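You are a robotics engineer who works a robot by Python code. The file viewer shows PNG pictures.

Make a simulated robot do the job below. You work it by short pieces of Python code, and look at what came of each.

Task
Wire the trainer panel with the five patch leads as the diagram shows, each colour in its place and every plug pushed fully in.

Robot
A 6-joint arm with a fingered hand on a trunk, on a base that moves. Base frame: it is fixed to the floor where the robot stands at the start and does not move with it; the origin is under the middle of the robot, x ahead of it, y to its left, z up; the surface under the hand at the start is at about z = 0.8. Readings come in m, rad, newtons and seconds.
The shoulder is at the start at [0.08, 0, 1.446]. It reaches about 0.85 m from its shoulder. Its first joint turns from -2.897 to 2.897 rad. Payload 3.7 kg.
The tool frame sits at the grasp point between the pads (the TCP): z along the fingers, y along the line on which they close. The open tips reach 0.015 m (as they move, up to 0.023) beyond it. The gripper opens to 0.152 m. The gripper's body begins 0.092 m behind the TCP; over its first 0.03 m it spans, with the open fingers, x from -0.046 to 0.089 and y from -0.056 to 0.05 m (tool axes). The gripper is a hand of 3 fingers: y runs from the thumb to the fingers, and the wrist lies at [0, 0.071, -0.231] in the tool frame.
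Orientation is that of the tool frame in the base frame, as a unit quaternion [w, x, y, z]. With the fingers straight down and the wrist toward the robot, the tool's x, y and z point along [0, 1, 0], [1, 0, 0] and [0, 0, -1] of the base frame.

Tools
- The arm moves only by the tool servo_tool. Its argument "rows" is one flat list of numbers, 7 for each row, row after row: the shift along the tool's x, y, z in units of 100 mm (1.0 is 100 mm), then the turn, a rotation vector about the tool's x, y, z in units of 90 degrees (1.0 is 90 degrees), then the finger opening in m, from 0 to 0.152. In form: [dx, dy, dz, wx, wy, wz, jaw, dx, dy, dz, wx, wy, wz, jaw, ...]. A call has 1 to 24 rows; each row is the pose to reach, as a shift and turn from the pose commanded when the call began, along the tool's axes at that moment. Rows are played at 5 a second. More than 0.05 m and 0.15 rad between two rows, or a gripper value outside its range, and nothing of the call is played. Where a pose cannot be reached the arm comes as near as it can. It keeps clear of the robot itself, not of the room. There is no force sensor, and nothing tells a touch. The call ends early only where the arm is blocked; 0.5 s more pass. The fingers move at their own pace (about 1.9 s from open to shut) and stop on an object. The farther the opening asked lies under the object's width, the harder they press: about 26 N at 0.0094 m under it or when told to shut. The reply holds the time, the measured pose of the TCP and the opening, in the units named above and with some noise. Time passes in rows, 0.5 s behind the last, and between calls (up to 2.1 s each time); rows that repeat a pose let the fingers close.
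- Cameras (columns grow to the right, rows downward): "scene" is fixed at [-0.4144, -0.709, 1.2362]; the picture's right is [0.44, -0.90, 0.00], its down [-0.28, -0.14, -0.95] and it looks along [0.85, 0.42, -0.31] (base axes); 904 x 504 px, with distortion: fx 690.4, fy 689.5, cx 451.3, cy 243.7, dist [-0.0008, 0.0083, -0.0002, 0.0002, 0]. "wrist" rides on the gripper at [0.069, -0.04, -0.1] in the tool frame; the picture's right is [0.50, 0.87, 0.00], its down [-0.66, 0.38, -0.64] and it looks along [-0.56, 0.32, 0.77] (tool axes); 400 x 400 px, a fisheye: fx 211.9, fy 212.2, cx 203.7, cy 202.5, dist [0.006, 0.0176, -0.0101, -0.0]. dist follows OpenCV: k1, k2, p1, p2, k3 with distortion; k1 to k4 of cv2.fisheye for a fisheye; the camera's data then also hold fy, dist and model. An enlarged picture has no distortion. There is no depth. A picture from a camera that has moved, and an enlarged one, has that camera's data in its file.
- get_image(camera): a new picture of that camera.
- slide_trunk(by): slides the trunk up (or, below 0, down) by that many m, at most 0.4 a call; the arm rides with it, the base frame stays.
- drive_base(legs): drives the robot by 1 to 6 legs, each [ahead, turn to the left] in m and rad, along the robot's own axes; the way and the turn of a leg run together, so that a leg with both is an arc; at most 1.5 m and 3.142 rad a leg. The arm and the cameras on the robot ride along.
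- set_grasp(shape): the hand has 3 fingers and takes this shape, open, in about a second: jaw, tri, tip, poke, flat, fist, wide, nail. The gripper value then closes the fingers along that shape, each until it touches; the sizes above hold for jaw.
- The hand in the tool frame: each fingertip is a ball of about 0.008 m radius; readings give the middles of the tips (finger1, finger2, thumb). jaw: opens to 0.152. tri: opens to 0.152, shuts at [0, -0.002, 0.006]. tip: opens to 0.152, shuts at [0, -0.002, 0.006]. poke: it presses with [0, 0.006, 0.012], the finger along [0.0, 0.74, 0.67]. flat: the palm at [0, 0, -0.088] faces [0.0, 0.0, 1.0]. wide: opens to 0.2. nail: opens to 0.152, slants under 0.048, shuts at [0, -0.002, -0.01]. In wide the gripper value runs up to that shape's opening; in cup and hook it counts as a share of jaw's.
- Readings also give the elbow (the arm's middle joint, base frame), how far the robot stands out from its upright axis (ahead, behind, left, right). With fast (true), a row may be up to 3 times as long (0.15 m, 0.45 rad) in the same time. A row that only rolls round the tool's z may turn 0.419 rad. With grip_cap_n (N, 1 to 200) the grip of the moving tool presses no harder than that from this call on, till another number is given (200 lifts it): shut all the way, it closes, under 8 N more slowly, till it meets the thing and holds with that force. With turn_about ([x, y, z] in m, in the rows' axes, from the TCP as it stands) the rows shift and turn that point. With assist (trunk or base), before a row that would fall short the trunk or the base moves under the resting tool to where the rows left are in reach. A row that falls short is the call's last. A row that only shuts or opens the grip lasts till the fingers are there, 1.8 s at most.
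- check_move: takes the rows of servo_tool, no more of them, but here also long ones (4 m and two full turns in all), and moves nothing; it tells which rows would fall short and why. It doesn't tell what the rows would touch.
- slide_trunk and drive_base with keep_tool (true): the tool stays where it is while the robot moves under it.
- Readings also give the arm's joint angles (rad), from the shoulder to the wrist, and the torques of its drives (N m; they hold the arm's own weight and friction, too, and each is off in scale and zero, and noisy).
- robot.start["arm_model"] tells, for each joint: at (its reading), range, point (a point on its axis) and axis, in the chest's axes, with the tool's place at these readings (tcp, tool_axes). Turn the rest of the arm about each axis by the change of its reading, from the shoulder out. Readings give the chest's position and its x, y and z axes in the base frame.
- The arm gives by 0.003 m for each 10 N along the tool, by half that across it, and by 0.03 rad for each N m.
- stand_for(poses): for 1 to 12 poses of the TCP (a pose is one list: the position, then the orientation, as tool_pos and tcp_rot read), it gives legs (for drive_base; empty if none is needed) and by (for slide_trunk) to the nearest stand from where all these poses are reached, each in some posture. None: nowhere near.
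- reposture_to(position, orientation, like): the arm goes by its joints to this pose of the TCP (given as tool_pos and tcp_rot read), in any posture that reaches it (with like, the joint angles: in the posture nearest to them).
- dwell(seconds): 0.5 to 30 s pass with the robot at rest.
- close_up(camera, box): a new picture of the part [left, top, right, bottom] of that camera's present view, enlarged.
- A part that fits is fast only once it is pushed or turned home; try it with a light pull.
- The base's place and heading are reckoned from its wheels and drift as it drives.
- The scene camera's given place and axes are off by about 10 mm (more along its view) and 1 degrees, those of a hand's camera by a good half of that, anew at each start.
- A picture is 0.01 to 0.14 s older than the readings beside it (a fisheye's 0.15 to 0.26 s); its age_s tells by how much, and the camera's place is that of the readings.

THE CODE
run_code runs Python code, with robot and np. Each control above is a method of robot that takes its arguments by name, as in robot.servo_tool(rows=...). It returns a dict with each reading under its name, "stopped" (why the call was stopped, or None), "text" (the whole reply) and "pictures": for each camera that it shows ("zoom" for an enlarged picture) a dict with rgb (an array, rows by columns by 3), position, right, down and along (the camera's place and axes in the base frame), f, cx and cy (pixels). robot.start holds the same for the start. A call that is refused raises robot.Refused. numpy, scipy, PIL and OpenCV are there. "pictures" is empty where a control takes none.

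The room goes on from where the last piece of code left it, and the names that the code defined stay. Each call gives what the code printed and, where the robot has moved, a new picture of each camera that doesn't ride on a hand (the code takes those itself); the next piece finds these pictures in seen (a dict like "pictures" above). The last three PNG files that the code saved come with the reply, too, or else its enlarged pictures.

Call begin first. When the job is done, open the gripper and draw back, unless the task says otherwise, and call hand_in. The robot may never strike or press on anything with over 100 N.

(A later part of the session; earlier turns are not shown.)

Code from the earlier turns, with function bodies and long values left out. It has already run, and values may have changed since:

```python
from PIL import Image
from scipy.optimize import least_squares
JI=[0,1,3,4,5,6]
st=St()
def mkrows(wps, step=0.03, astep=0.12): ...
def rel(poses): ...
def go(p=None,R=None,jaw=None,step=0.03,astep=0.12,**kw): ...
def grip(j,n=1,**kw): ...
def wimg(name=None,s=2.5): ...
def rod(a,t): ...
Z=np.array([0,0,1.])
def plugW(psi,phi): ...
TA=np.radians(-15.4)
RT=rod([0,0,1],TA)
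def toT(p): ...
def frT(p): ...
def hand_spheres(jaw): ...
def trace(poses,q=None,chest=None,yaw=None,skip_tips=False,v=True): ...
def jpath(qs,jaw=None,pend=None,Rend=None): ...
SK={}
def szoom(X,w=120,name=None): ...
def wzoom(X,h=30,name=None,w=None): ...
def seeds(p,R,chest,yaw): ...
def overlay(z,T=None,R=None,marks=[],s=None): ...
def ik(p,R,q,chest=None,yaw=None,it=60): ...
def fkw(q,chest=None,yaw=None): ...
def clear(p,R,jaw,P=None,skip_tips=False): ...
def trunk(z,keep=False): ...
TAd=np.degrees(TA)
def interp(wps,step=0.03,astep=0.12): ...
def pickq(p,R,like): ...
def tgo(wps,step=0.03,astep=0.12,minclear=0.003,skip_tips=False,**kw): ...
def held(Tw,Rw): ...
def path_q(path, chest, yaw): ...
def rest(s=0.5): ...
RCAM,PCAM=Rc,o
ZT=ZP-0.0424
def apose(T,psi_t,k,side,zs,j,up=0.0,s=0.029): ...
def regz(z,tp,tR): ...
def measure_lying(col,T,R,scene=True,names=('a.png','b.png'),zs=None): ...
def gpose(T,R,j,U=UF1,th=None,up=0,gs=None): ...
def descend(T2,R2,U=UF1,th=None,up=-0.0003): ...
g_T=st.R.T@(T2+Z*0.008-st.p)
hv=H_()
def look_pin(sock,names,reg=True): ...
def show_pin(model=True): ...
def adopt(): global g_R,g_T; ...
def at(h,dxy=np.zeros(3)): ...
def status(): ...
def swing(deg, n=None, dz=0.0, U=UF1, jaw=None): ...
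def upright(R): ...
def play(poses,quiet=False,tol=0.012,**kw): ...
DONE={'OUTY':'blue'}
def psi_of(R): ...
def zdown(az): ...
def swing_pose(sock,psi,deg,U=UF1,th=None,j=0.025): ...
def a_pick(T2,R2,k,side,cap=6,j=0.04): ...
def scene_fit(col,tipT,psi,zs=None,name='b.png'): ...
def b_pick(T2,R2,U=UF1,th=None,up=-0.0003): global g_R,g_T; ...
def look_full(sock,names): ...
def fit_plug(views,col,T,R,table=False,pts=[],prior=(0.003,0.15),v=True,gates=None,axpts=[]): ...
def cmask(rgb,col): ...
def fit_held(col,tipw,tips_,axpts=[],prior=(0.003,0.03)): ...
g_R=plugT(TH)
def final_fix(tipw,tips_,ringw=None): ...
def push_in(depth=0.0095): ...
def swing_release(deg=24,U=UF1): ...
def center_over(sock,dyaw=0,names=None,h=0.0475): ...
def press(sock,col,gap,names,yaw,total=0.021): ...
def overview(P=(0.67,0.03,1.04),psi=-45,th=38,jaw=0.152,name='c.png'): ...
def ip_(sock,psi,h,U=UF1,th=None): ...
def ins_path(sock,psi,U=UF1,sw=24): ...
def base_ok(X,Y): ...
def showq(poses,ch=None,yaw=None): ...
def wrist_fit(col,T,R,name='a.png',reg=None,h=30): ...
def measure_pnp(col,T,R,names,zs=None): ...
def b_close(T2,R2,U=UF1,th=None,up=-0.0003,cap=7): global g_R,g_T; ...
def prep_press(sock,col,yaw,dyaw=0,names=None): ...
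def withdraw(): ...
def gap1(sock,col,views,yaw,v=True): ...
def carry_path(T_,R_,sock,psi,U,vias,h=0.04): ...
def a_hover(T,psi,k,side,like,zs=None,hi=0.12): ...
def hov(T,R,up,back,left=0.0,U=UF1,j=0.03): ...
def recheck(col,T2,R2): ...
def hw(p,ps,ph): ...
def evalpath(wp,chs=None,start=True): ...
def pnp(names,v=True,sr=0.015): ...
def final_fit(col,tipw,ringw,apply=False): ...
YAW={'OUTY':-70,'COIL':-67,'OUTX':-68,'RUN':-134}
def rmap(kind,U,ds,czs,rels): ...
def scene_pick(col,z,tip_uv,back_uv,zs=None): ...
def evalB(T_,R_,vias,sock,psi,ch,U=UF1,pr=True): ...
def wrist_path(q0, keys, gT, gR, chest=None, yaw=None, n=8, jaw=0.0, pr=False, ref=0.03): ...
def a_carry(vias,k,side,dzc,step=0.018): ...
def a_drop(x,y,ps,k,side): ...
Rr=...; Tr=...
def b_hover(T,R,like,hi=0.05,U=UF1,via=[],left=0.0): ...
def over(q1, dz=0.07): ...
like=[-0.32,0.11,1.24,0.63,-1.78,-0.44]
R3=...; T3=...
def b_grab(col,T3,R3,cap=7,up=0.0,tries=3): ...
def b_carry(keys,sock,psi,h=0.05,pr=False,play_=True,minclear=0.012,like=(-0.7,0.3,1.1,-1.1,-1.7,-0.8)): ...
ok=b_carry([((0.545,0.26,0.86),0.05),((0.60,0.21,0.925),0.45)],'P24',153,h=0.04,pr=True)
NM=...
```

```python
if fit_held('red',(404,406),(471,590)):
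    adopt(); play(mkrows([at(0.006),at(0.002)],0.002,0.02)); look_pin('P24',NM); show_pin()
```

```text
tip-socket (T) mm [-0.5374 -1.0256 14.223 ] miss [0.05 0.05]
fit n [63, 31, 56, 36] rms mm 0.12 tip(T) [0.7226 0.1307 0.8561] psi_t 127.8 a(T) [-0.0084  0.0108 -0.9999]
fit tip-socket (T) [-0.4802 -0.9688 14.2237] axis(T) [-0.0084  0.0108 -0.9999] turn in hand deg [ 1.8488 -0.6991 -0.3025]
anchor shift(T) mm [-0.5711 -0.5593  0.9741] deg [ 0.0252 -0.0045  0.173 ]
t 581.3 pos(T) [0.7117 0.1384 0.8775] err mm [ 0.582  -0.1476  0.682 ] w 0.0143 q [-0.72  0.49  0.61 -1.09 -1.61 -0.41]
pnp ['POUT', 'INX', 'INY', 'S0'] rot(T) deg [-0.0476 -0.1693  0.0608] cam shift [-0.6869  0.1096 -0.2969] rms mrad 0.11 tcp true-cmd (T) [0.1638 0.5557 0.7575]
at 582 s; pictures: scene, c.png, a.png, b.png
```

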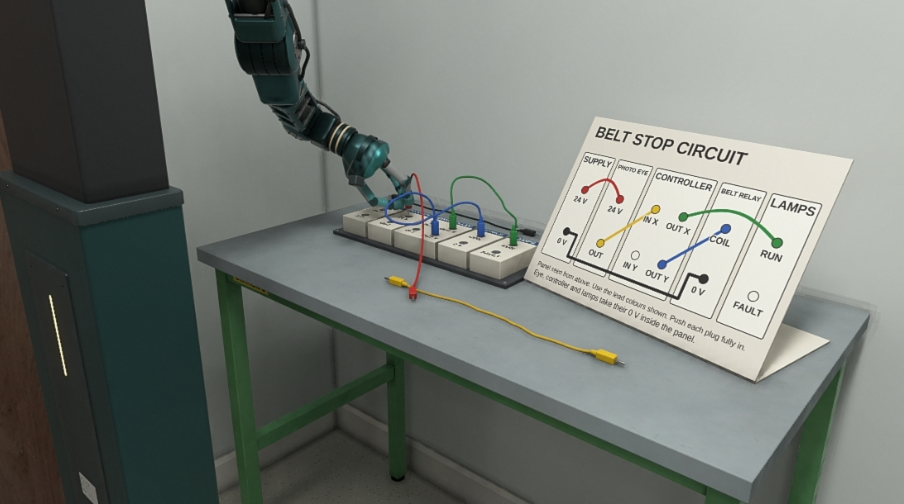

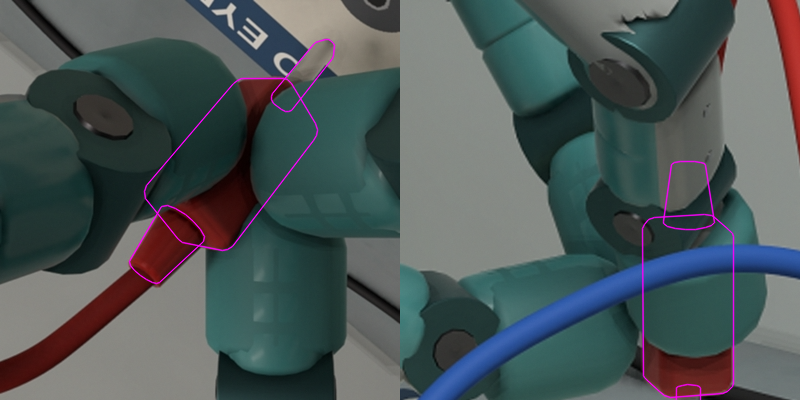

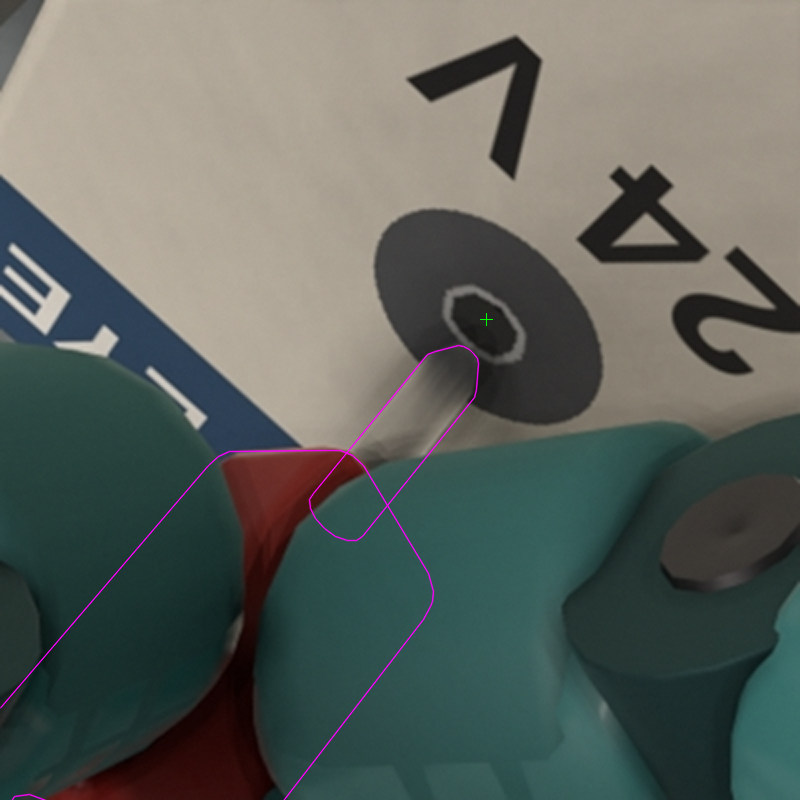

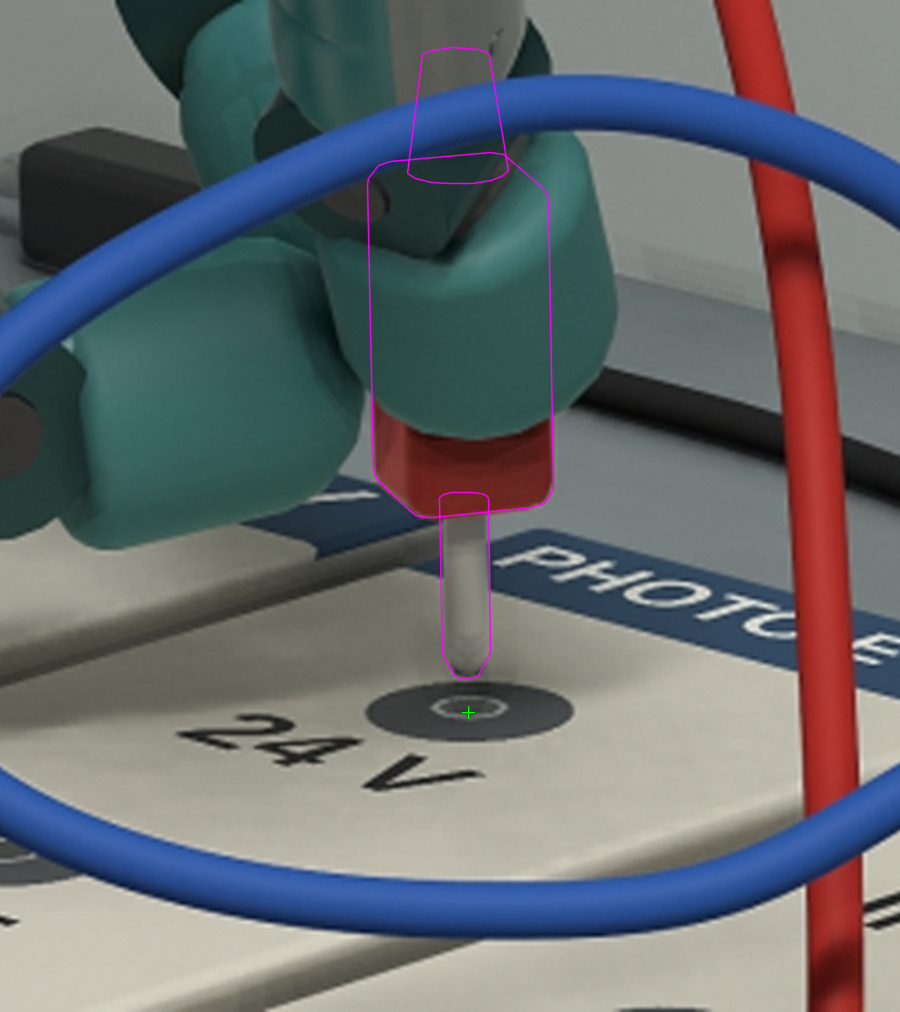

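```python
final_fix((467,357),(467,677),(484,324))
me,mm,dj,w_,q=trace([at(h) for h in np.arange(0.001,-0.0096,-0.002)]+[swing_pose('P24',153,d) for d in (0,4,8,12,16,20,24)],skip_tips=True)
me,mm,dj,w_,q=trace([at(h) for h in np.arange(0.001,-0.0096,-0.002)],skip_tips=True)
if me<0.001 and q[2]>0.35: push_in()
```

```text
tip-socket (T) mm [0.387  0.4896 2.6257] miss [0. 0.] cmd error [0.387  0.4896 0.6257]
trace: err 0.0002 marg 0.40 dq 0.13 clear (0.0116, 'panel', 2) qend [-0.54  0.53  0.76 -0.8  -1.59 -0.89]
trace: err 0.0002 marg 0.40 dq 0.04 clear (0.0155, 'panel', 2) qend [-0.72  0.54  0.46 -1.09 -1.56 -0.32]
   meas-cmd [0.4841 1.1525 1.382 ] tips [  5.1   3.1   0.7 -11.3   7.4   5.5   0.4 -14.6   4.8] tq [0.38, 10.74, 0.58, 2.17, -0.32, -0.05, -0.12]
at 585 s; pictures: scene, a.png
```

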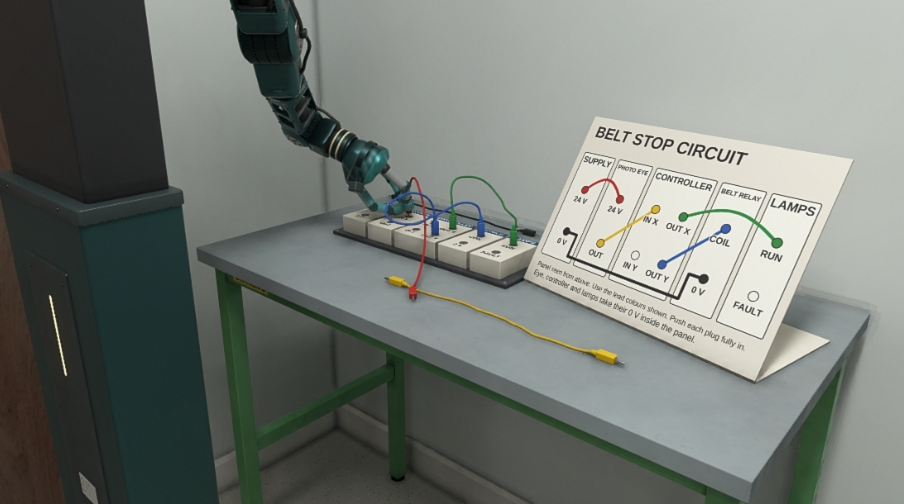

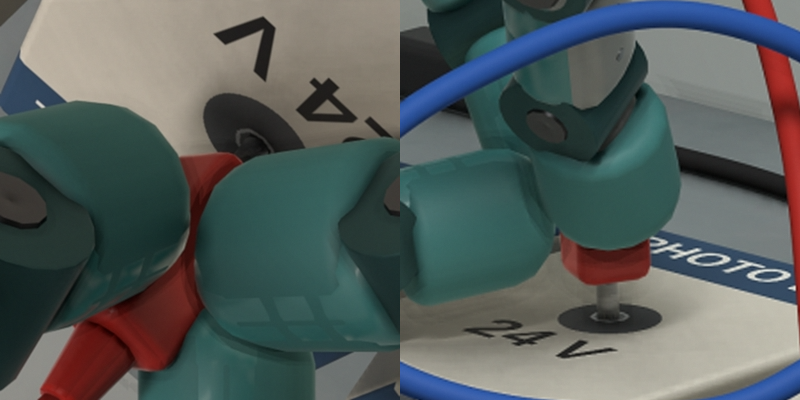

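```python
def up_opts(sock,dys=(-40,-30,-20,-10,0,10,20,30,40)):
    ps=swing(24,dz=0.001); U0=upright(ps[-1][1]); res={}
    q24=trace(ps,v=False)[4]
    for dy in dys:
        Ru=rod(Z,np.radians(dy))@U0; pth=interp([ps[-1][:2]+(0.03,),(SK[sock]+Z*0.036,ps[-1][1],0.03),(SK[sock]+Z*0.05,Ru,0.03),(SK[sock]+Z*0.026,Ru,0.0)],0.01,0.05)
        r=[(round(float(m),2),np.round(Q[-1],2)) for m,dq,Q in path_q(pth,st.chest,st.yaw) if np.abs(Q[0]-q24).max()<0.3]
        print(dy,min(clear(*p,skip_tips=True) for p in pth[:-3]),r); res[dy]=r[0][0] if r else -9
    return res
res=up_opts('P24')
```

```text
-40 (0.0342, 'panel', 2) []
-30 (0.0342, 'panel', 2) []
-20 (0.0342, 'panel', 2) []
-10 (0.0342, 'panel', 2) []
0 (0.0342, 'panel', 2) [(-0.31, array([-0.42,  0.9 ,  0.04, -0.67, -1.31, -0.9 ]))]
10 (0.0342, 'panel', 2) [(0.21, array([-0.43,  0.66,  0.56, -0.69, -1.43, -1.19]))]
20 (0.0342, 'panel', 2) [(0.37, array([-0.43,  0.58,  0.72, -0.71, -1.38, -1.37]))]
30 (0.0342, 'panel', 2) [(0.4, array([-0.43,  0.52,  0.84, -0.72, -1.31, -1.54]))]
40 (0.0342, 'panel', 2) [(0.4, array([-0.43,  0.46,  0.93, -0.7 , -1.23, -1.71]))]
at 585 s; pictures: none, as the robot has not moved
```

```python
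if swing_release(24):
    p_,R_=st.p.copy(),st.R.copy(); m0=st.mp.copy(); trunk(1.42,keep=True); print('tool moved',(st.mp-m0)*1000); st.p=p_+(st.mp-m0); st.R=R_
    for dy in (-20,-10,0): showq([(SK['P24']+Z*0.0475,rod(Z,np.radians(dy))@upright(st.R),0.03)])
    szoom(SK['P24']+Z*0.04,130,'a.png'); wimg('b.png',2)
```

```text
trace: err 0.0000 marg 0.42 dq 0.12 clear (0.0059, 'panel', 0) qend [-0.55  0.53  0.75 -0.81 -1.59 -0.87]
t 587.5 pos(T) [0.7119 0.1365 0.871 ] err mm [-0.6528 -1.2311  0.1674] w 0.0143 q [-0.55  0.53  0.76 -0.81 -1.58 -0.88]
base(T) [0.1978 0.0071 0.    ] yaw_t 0.2 chest z 1.4221 tcp(T) [0.7119 0.1368 0.8713] stopped None
tool moved [0.1005 0.2998 0.    ]
   [0.723 0.132 0.889] [array([-0.4 ,  0.7 ,  0.76, -0.55, -1.9 , -0.94])]
   [0.723 0.132 0.889] [array([-0.41,  0.65,  0.86, -0.61, -1.85, -1.11])]
   [0.723 0.132 0.889] [array([-0.42,  0.6 ,  0.96, -0.66, -1.79, -1.27])]
at 591 s; pictures: scene, a.png, b.png
```

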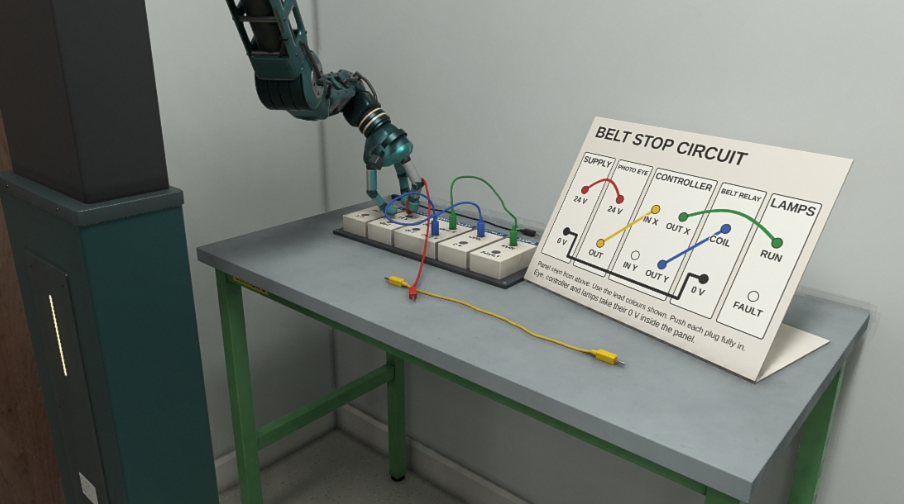

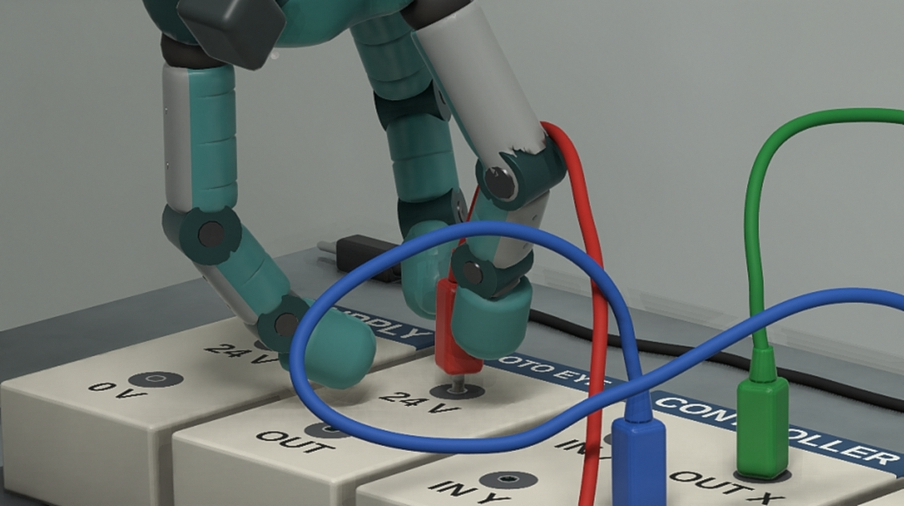

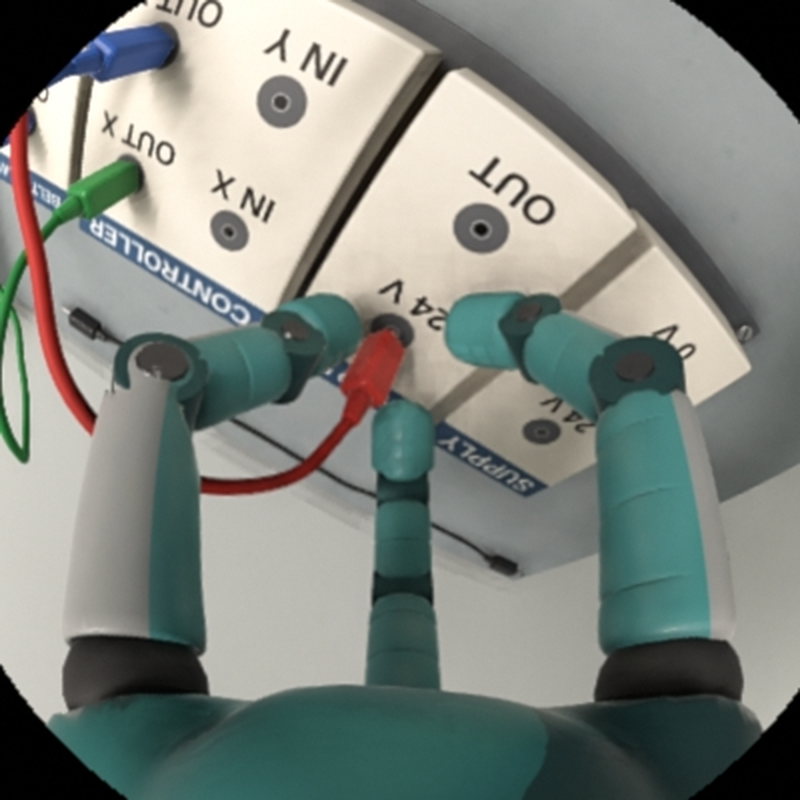

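```python
gap,nm=prep_press('P24','red',153,dyaw=-15)
```

```text
trace: err 0.0000 marg 0.13 dq 0.04 clear (0.0101, 'panel', 0) qend [-0.41  0.67  0.81 -0.58 -1.88 -1.02]
t 593.7 pos(T) [0.7231 0.1311 0.8884] err mm [-0.091  -0.5544 -0.9954] w 0.0293 q [-0.4   0.68  0.81 -0.59 -1.87 -1.03]
pnp ['S0', 'POUT', 'INX', 'INY'] rot(T) deg [-0.1049 -0.3074  0.4593] cam shift [ 0.014  -0.6011  0.0777] rms mrad 0.05 tcp true-cmd (T) [ 0.3456 -1.4453 -0.2406]
anchor shift(T) mm [ 0.3456 -1.4453 -0.2406] deg [-0.1736 -0.2967  0.2596]
   gap mm 6.58 off [0.2295 0.1471] axis [-0.0104  0.0504 -0.9987]
at 594 s; pictures: scene, a.png, b.png
```

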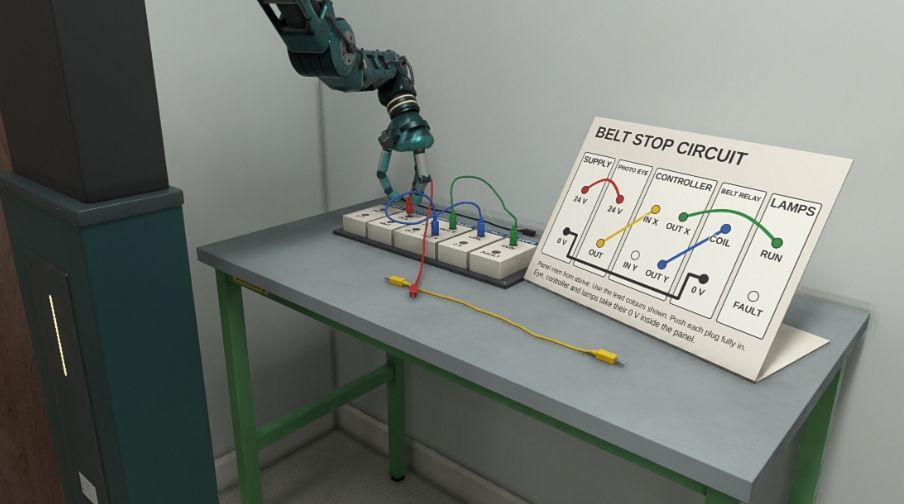

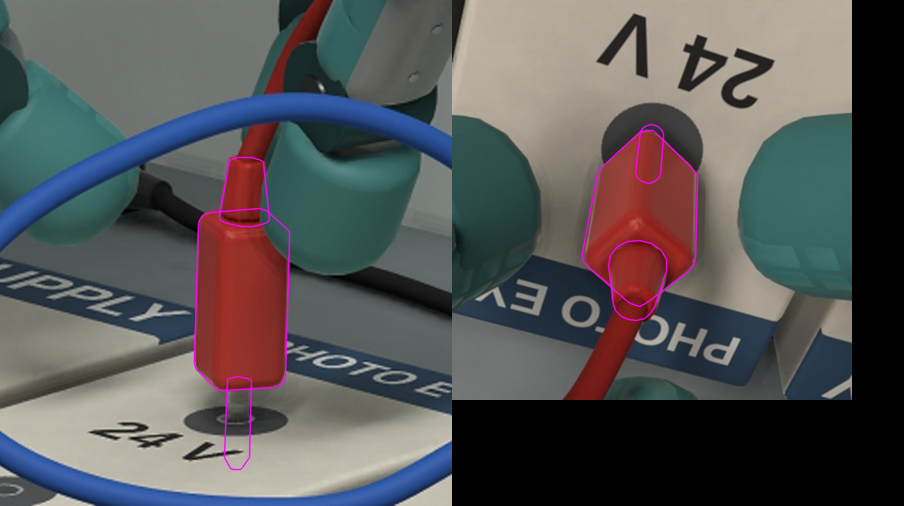

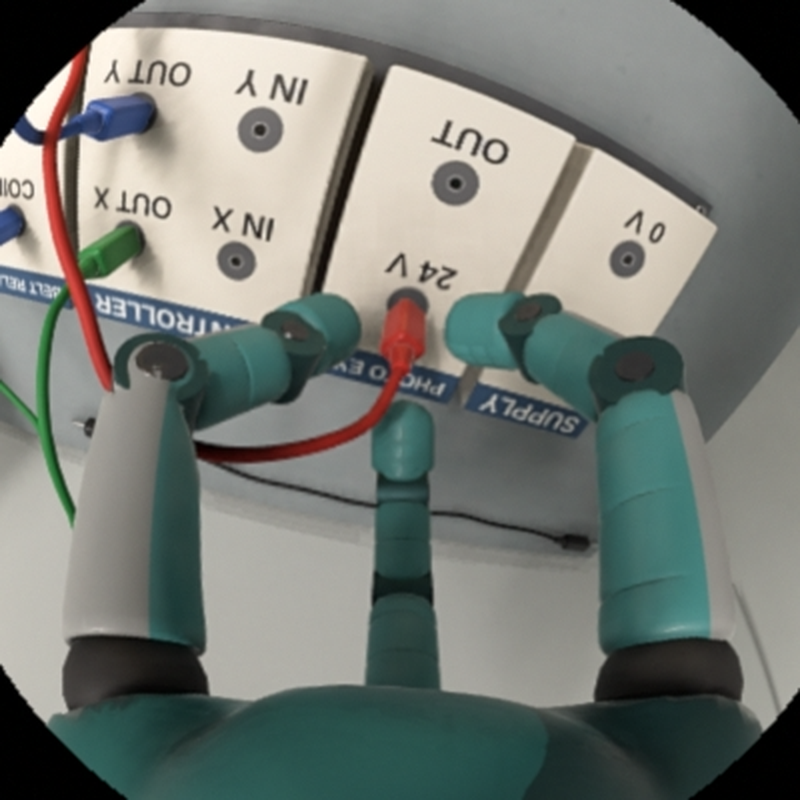

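```python
T,R=press('P24','red',gap,nm,153); YAW['P24']=153; gap1('P24','red',[szoom(SK['P24']+Z*0.02,70)],153)
for dy in (0,15,30,45): showq([(st.p+Z*h,rod(Z,np.radians(dy))@st.R,0.03) for h in (0.03,0.08)])
```

```text
tips [ 6.8  3.8  5.2 -7.8  5.2  7.3  0.8 -9.   5.9]
  cmd 11.6 moved 7.6 dtq [ 0.2 -2.9 -1.2  0.7  0.6  0.2] side [0.9771 2.9066]
  cmd 16.6 moved 7.9 dtq [ 0.6 -5.5 -2.5  0.8  1.   0.2] side [1.0736 2.933 ]
  cmd 21.6 moved 8.0 dtq [-0.  -9.4 -4.6  1.7  1.5  0.3] side [1.8199 2.1005]
pnp ['S0', 'POUT', 'INX', 'INY'] rot(T) deg [ 0.0263 -0.2141  0.0053] cam shift [-1.2079 -0.1562 -0.2336] rms mrad 0.07 tcp true-cmd (T) [0.3965 0.4506 0.0981]
   gap mm 0.73 off [0.2853 0.1936] axis [ 0.0101  0.0226 -0.9997]
P24 red gap 0.78 yaw 147 off [ 0.0202 -0.3803] n [83] rms 0.23
   [0.723 0.132 0.922] [array([-0.41,  0.65,  1.  , -0.62, -2.01, -1.12])]
   [0.723 0.132 0.972] [array([-0.41,  0.65,  1.18, -0.69, -2.15, -1.25])]
   [0.723 0.132 0.922] [array([-0.42,  0.58,  1.12, -0.69, -1.9 , -1.37])]
   [0.723 0.132 0.972] [array([-0.42,  0.6 ,  1.28, -0.74, -2.04, -1.49])]
   [0.723 0.132 0.922] [array([-0.43,  0.52,  1.24, -0.71, -1.78, -1.6 ])]
   [0.723 0.132 0.972] [array([-0.43,  0.54,  1.39, -0.74, -1.91, -1.72])]
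   [0.723 0.132 0.922] [array([-0.43,  0.45,  1.34, -0.69, -1.64, -1.83])]
   [0.723 0.132 0.972] [array([-0.43,  0.48,  1.49, -0.71, -1.78, -1.94])]
at 604 s; pictures: scene, a.png
```

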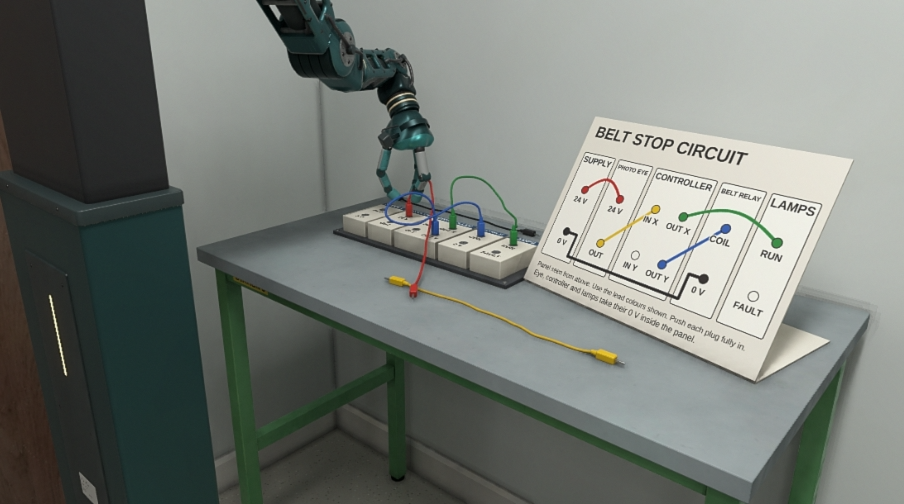

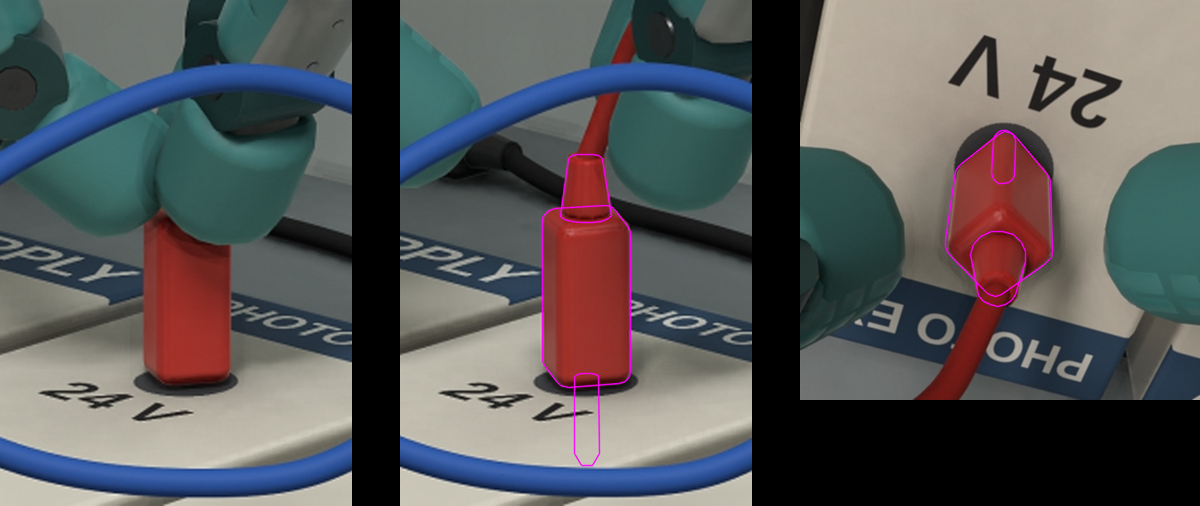

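```python
DONE['P24']='red'
grip(0.045,1,quiet=True); trunk(1.475); szoom(SK['P24']+Z*0.06,150,'c.png')
q1=st.q[JI].copy(); q1[2]+=0.35; q1[4]+=0.15; q1[1]-=0.03
ps=jpath([q1],0.045); print(np.round([toT(x[0]) for x in ps],3)); trace(ps)
z=szoom(frT([0.55,-0.03,0.84]),170,'b.png')
```

```text
base(T) [0.1978 0.0071 0.    ] yaw_t 0.2 chest z 1.4748 tcp(T) [0.7232 0.1322 0.9476] stopped None
[[0.748 0.142 0.963]
 [0.771 0.152 0.98 ]
 [0.792 0.161 1.   ]
 [0.811 0.169 1.022]
 [0.818 0.172 1.032]]
trace: err 0.0000 marg 0.14 dq 0.08 clear (0.0811, 'wall', 7) qend [-0.41  0.64  1.19 -0.59 -1.75 -1.04]
at 606 s; pictures: scene, c.png, b.png
```

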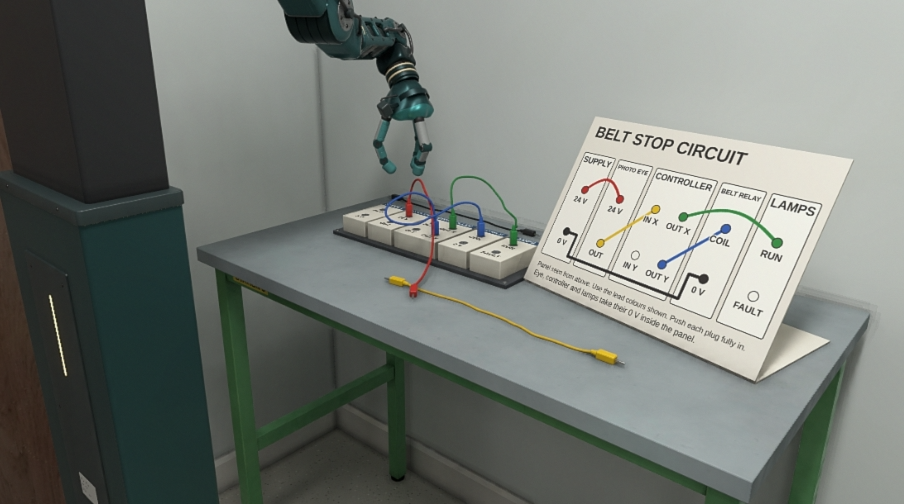

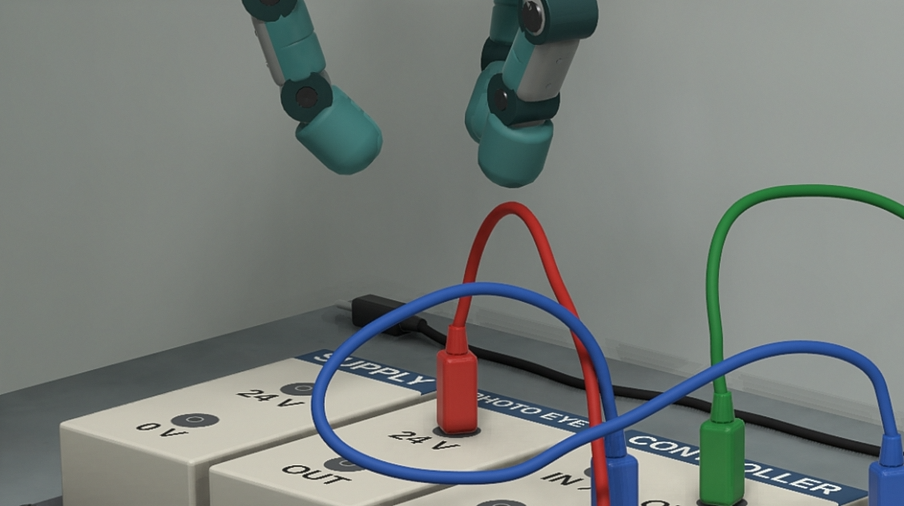

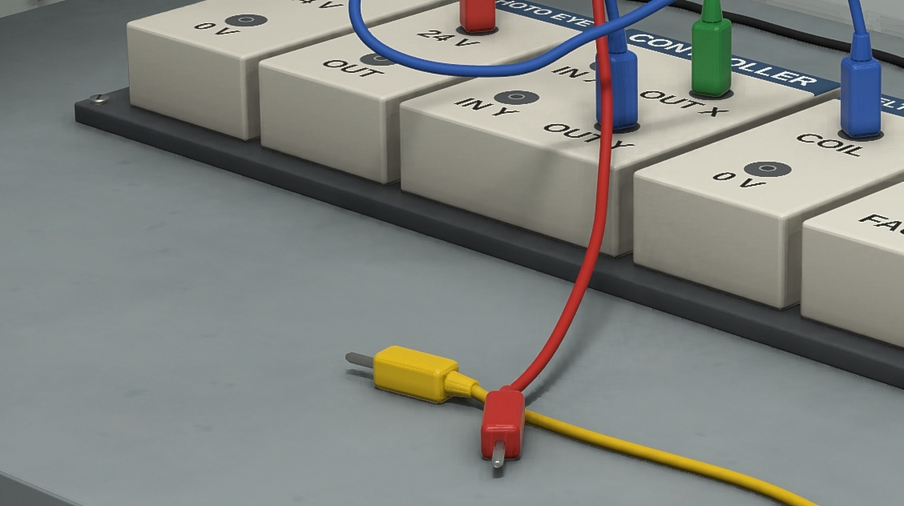

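```python
Tr,Rr=scene_pick('red',z,(498,463),(506,398))
Ty,Ry=scene_fit('yellow',(0.527,-0.004),92,name='a.png')
for bx in (0.198,0.14):
  ch=frT([bx,0.007,1.475]); print(bx)
  for k_ in range(3):
    for s_ in (1,-1):
        a=apose(Tr,psi_of(Rr),k_,s_,ZT,0.04); b=apose(frT([0.535,0.315,0]),85,k_,s_,ZT,0.04)
        print(' ',k_,s_,[np.round(q,2) for q in seeds(a[0],a[1],ch,TA) if q[4]<0],[np.round(q,2) for q in seeds(b[0],b[1],ch,TA) if q[4]<0],'cam az %.0f'%np.degrees(np.arctan2(*toT(a[1]@PCAM)[[1,0]])))
```

```text
[ 0.4978 -0.0987  0.8055] -138.5221035830597
fit n [144] rms mm 0.41 tip(T) [ 0.4993 -0.0971  0.8055] psi_t -138.8 a(T) [-0.7519 -0.6593  0.    ]
fit n [136] rms mm 0.28 tip(T) [ 0.5262 -0.004   0.8055] psi_t 98.8 a(T) [-0.1534  0.9882  0.    ]
0.198
  0 1 [array([ 0.6 , -0.06,  1.43,  0.67, -1.59,  1.24])] [array([-0.98,  0.49,  0.64, -0.58, -1.55, -0.88])] cam az 11
  0 -1 [array([ 0.08, -0.04,  1.41, -0.67, -1.57, -1.25])] [array([-0.65,  0.23,  1.07,  0.73, -1.22,  1.56])] cam az -169
  1 1 [array([ 0.22,  0.1 ,  1.24, -0.29, -1.98, -0.44])] [array([-0.79,  0.08,  1.27,  0.18, -0.67,  2.87])] cam az 131
  1 -1 [array([ 0.52, -0.23,  1.59,  0.58, -0.89,  2.16])] [] cam az -49
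  2 1 [array([ 0.15, -0.26,  1.61, -0.57, -0.87, -2.17])] [array([-0.69,  0.61,  0.39,  0.47, -1.54,  0.63])] cam az -109
  2 -1 [array([ 0.45,  0.13,  1.21,  0.28, -1.98,  0.43])] [array([-1.01,  0.17,  1.15, -0.71, -1.08, -1.78])] cam az 71
0.14
  0 1 [array([ 0.5 ,  0.09,  1.26,  0.69, -1.51,  1.3 ])] [] cam az 11
  0 -1 [array([ 0.06,  0.14,  1.2 , -0.67, -1.55, -1.22])] [array([-0.57,  0.43,  0.75,  0.76, -1.19,  1.4 ])] cam az -169
  1 1 [array([ 0.18,  0.31,  0.95, -0.26, -1.91, -0.38])] [array([-0.67,  0.23,  1.07,  0.31, -0.64,  2.67])] cam az 131
  1 -1 [array([ 0.41, -0.08,  1.46,  0.51, -0.84,  2.29])] [] cam az -49
  2 1 [array([ 0.11, -0.09,  1.46, -0.58, -0.91, -2.15])] [] cam az -109
  2 -1 [array([ 0.38,  0.32,  0.93,  0.31, -1.88,  0.47])] [array([-0.88,  0.3 ,  0.97, -0.71, -0.95, -1.85])] cam az 71
at 606 s; pictures: b.png, a.png
```

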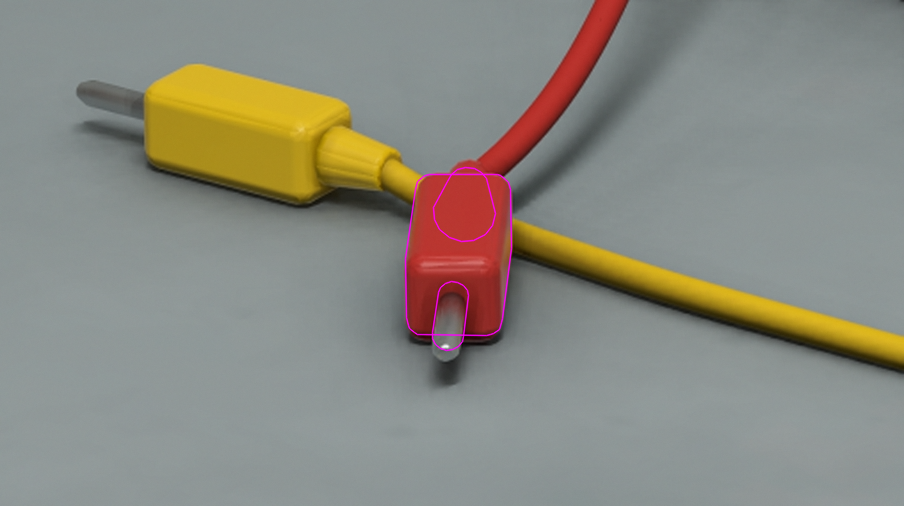

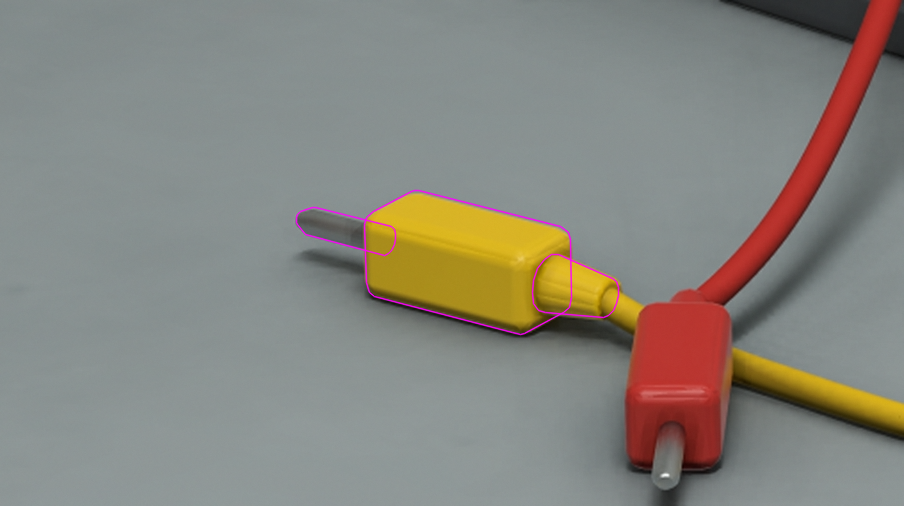

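```python
k,side=0,-1
p,Rh,j=apose(Tr,psi_of(Rr),k,side,ZT,0.04,0.08); q1=pickq(p,Rh,[0.08,-0.04,1.41,-0.67,-1.57,-1.25]); print(q1)
qa=st.q[JI].copy(); qa[2]+=0.35; qa[4]+=0.15; qa[1]-=0.03
def qat(pT,w,q0=None):
    s=least_squares(lambda x:fkw(np.r_[x,w])[0]-frT(pT),st.q[JI][:3] if q0 is None else q0[:3],bounds=([-2.8,-1.1,0.3],[2.8,2.1,2.55])); return np.r_[s.x,w]
qb=qat((0.60,-0.03,1.03),[-0.65,-1.7,-1.3]); qc=qat((0.53,-0.085,0.95),q1[3:]); print(qb,qc)
ps=jpath([qa,qb,qc,q1],0.04,p,Rh); me,mm,dj,w_,q=trace(ps); print(np.round([toT(x[0]) for x in ps[::3]],2)); print(robot.check_move(rows=rel(ps[:24]))['text'][:200])
```

```text
[ 0.0631 -0.0932  1.7754 -0.6957 -1.8278 -1.4364]
[-0.0551  0.8335  0.3    -0.65   -1.7    -1.3   ] [ 0.102   0.6927  0.3    -0.6957 -1.8278 -1.4364]
trace: err 0.0001 marg 0.14 dq 0.14 clear (0.0179, 'panel', 8) qend [ 0.06 -0.09  1.78 -0.7  -1.83 -1.44]
[[ 0.75  0.14  0.96]
 [ 0.81  0.17  1.02]
 [ 0.81  0.12  1.  ]
 [ 0.77  0.05  0.95]
 [ 0.71 -0.01  0.92]
 [ 0.65 -0.05  0.91]
 [ 0.57 -0.09  0.9 ]
 [ 0.56 -0.09  0.87]
 [ 0.56 -0.09  0.85]
 [ 0.54 -0.08  0.86]
 [ 0.52 -0.08  0.9 ]]
every row is in reach
fingertips at the last pose, as now bent (base frame): [[0.503, -0.209, 0.86], [0.542, -0.238, 0.838], [0.497, -0.261, 0.855]]
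at 606 s; pictures: scene
```

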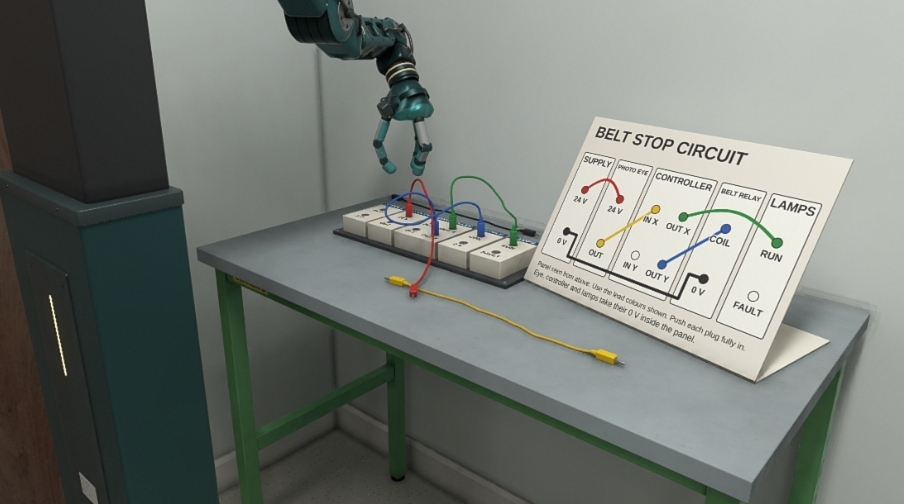

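```python
def qat(pT,w,q0=None,chest=None,yaw=None):
    best=None
    for x0 in ([st.q[JI][:3]] if q0 is None else [q0[:3]])+[np.array([0,0,1.8]),np.array([-0.5,0.3,1.4]),np.array([0.4,0,2.2])]:
        s=least_squares(lambda x:fkw(np.r_[x,w],chest,yaw)[0]-frT(pT),np.clip(x0,[-2.7,-1.0,0.35],[2.7,2,2.5]),bounds=([-2.8,-1.1,0.3],[2.8,2.1,2.55]))
        if best is None or s.cost<best.cost-1e-9: best=s
        if best.cost<1e-9: break
    if best.cost>1e-6: print('qat miss %.3f'%np.sqrt(2*best.cost),np.round(pT,2))
    return np.r_[best.x,w]
def lowest(ps):
    out=[]
    for p,R,j in ps:
        C,r=hand_spheres(j); W=(C@R.T+p)@RT; i=(W[:,2]-r).argmin(); out.append(np.r_[W[i,:2],W[i,2]-r[i]])
    return np.array(out)
def transit(keys,q1,p,R,jaw,n=3):
    # keys: (TCP point in T, share of the wrist blend or wrist joints)
    q0=st.q[JI]; pts=[toT(fkw(q0)[0])]+[np.array(k[0],float) for k in keys]+[toT(p)]
    ws=[q0[3:]]+[(q0[3:]+(q1[3:]-q0[3:])*k[1]) if np.isscalar(k[1]) else np.array(k[1]) for k in keys]+[q1[3:]]
    Q=[]; q=q0
    for i in range(len(pts)-1):
        m=max(n,int(np.abs(ws[i+1]-ws[i]).sum()/0.4))
        for t in np.linspace(0,1,m+1)[1:]:
            q=qat(pts[i]+(pts[i+1]-pts[i])*t,ws[i]+(ws[i+1]-ws[i])*t,q); Q.append(q)
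    Q[-1]=q1; ps=jpath(Q,jaw,p,R); me,mm,dj,w,q=trace(ps); L=lowest(ps); print('rows',len(ps),'lowest points',np.round(L[::max(1,len(L)//8)],2).tolist())
    return ps if me<0.004 and w[0]>0.012 and np.abs(q-q1).max()<0.1 else None
ps=transit([((0.74,0.13,1.02),(-0.6,-1.9,-1.1)),((0.64,0.0,1.04),(-0.68,-1.85,-1.4)),((0.56,-0.085,0.99),(-0.7,-1.88,-1.45))],q1,p,Rh,0.04)
```

```text
trace: err 0.0001 marg 0.11 dq 0.14 clear (0.0814, 'panel', 7) qend [ 0.06 -0.09  1.78 -0.7  -1.83 -1.44]
rows 33 lowest points [[0.75, 0.14, 0.94], [0.76, 0.14, 0.98], [0.75, 0.11, 0.97], [0.74, 0.11, 0.99], [0.67, 0.08, 1.01], [0.6, -0.0, 1.01], [0.55, -0.06, 0.98], [0.52, -0.06, 0.91], [0.51, -0.06, 0.88]]
at 606 s; pictures: none, as the robot has not moved
```

```python
if ps and play(ps) and tgo([apose(Tr,psi_of(Rr),k,side,ZT,0.045,0.025)],step=0.015):
    T2,R2=measure_lying('red',Tr,Rr); wimg('c.png',2)
```

```text
t 613.4 pos(T) [ 0.5249 -0.0798  0.8956] err mm [1.3764 0.8403 0.1046] w 0.0409 q [ 0.06 -0.09  1.77 -0.7  -1.83 -1.44]
trace: err 0.0000 marg 0.22 dq 0.06 clear (0.027, 'table', 0) qend [ 0.07 -0.08  1.55 -0.67 -1.66 -1.3 ]
t 614.6 pos(T) [ 0.5245 -0.0798  0.8425] err mm [0.9766 0.9409 2.0046] w 0.0448 q [ 0.06 -0.07  1.55 -0.67 -1.67 -1.31]
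fit n [214] rms mm 0.38 tip(T) [ 0.4993 -0.0971  0.8055] psi_t -138.7 a(T) [-0.7512 -0.66    0.    ]
hand off right/up mm [-0.1748  0.2775] n 113 rms 0.43
hand true-minus-read (T) mm [ 1.6426  1.8451 -0.6606] left over [-0.1307  0.0671  0.    ]
fit n [152] rms mm 0.32 tip(T) [ 0.4975 -0.0987  0.8062] psi_t -139.7 a(T) [-0.7628 -0.6466  0.    ]
axis z in command terms 0.8045
at 615 s; pictures: scene, b.png, a.png, c.png
```

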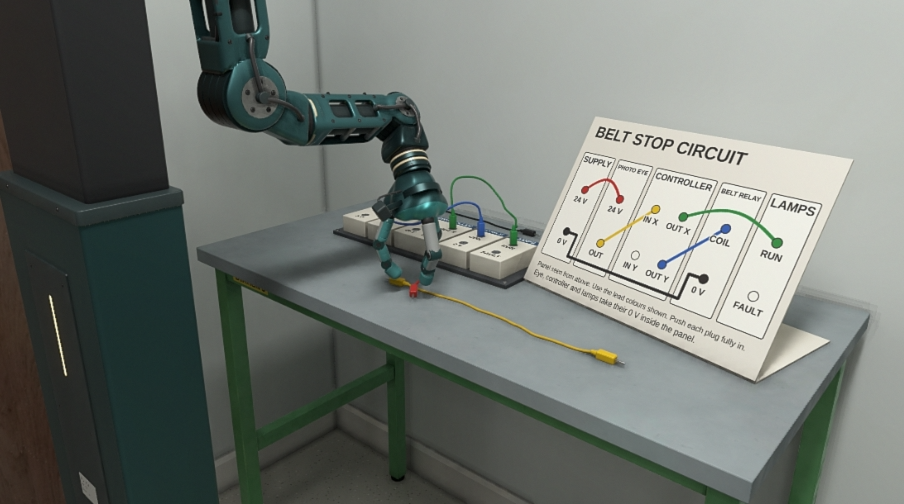

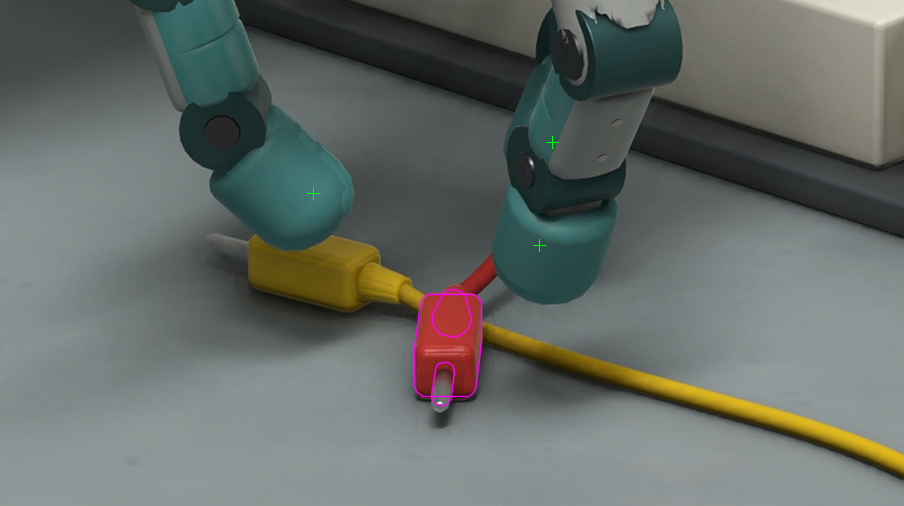

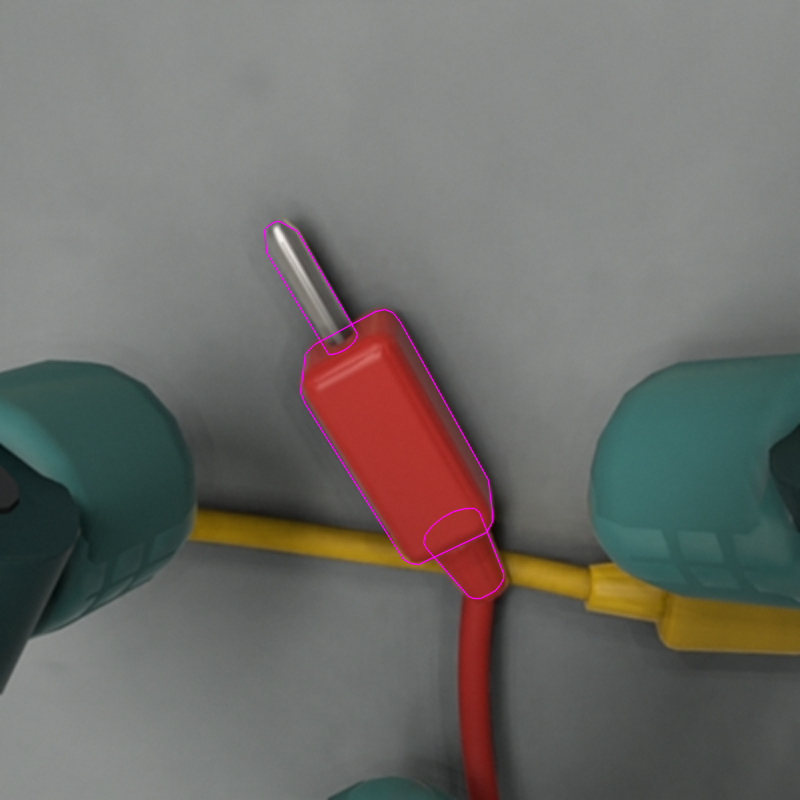

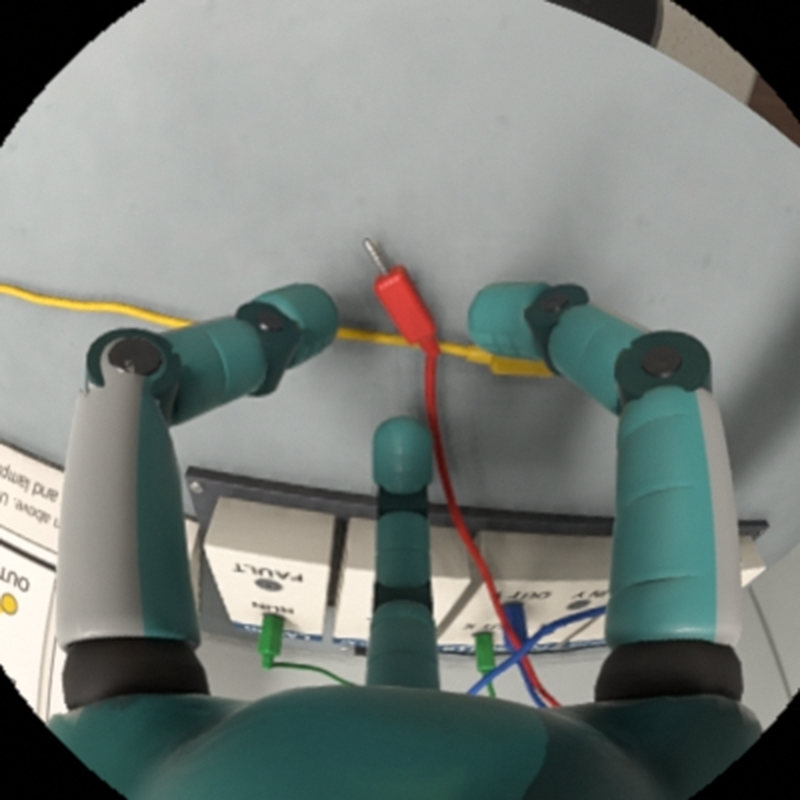

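```python
dzc=a_pick(T2+R2[:,0]*0.002+Z*0.0015,R2,k,side,j=0.036)-0.0015; rest(); status(); szoom(st.p-Z*0.01,130,'a.png'); wimg('b.png',2)
```

```text
w 0.0133 [ 15.9   8.5   5.2 -11.9   6.8   5.6  -0.4 -13.3   6.6]
w 0.0121 [ 15.9   8.5   5.2 -10.9   5.8   5.9  -0.1 -11.6   5.4]
   meas-cmd [ 0.1081  0.2235 -0.5342] tips [ 15.9   8.5   5.2 -10.9   5.8   5.9  -0.1 -11.6   5.4] tq [0.44, 5.84, 0.13, 3.48, -0.72, -0.05, -0.1]
at 619 s; pictures: scene, a.png, b.png
```

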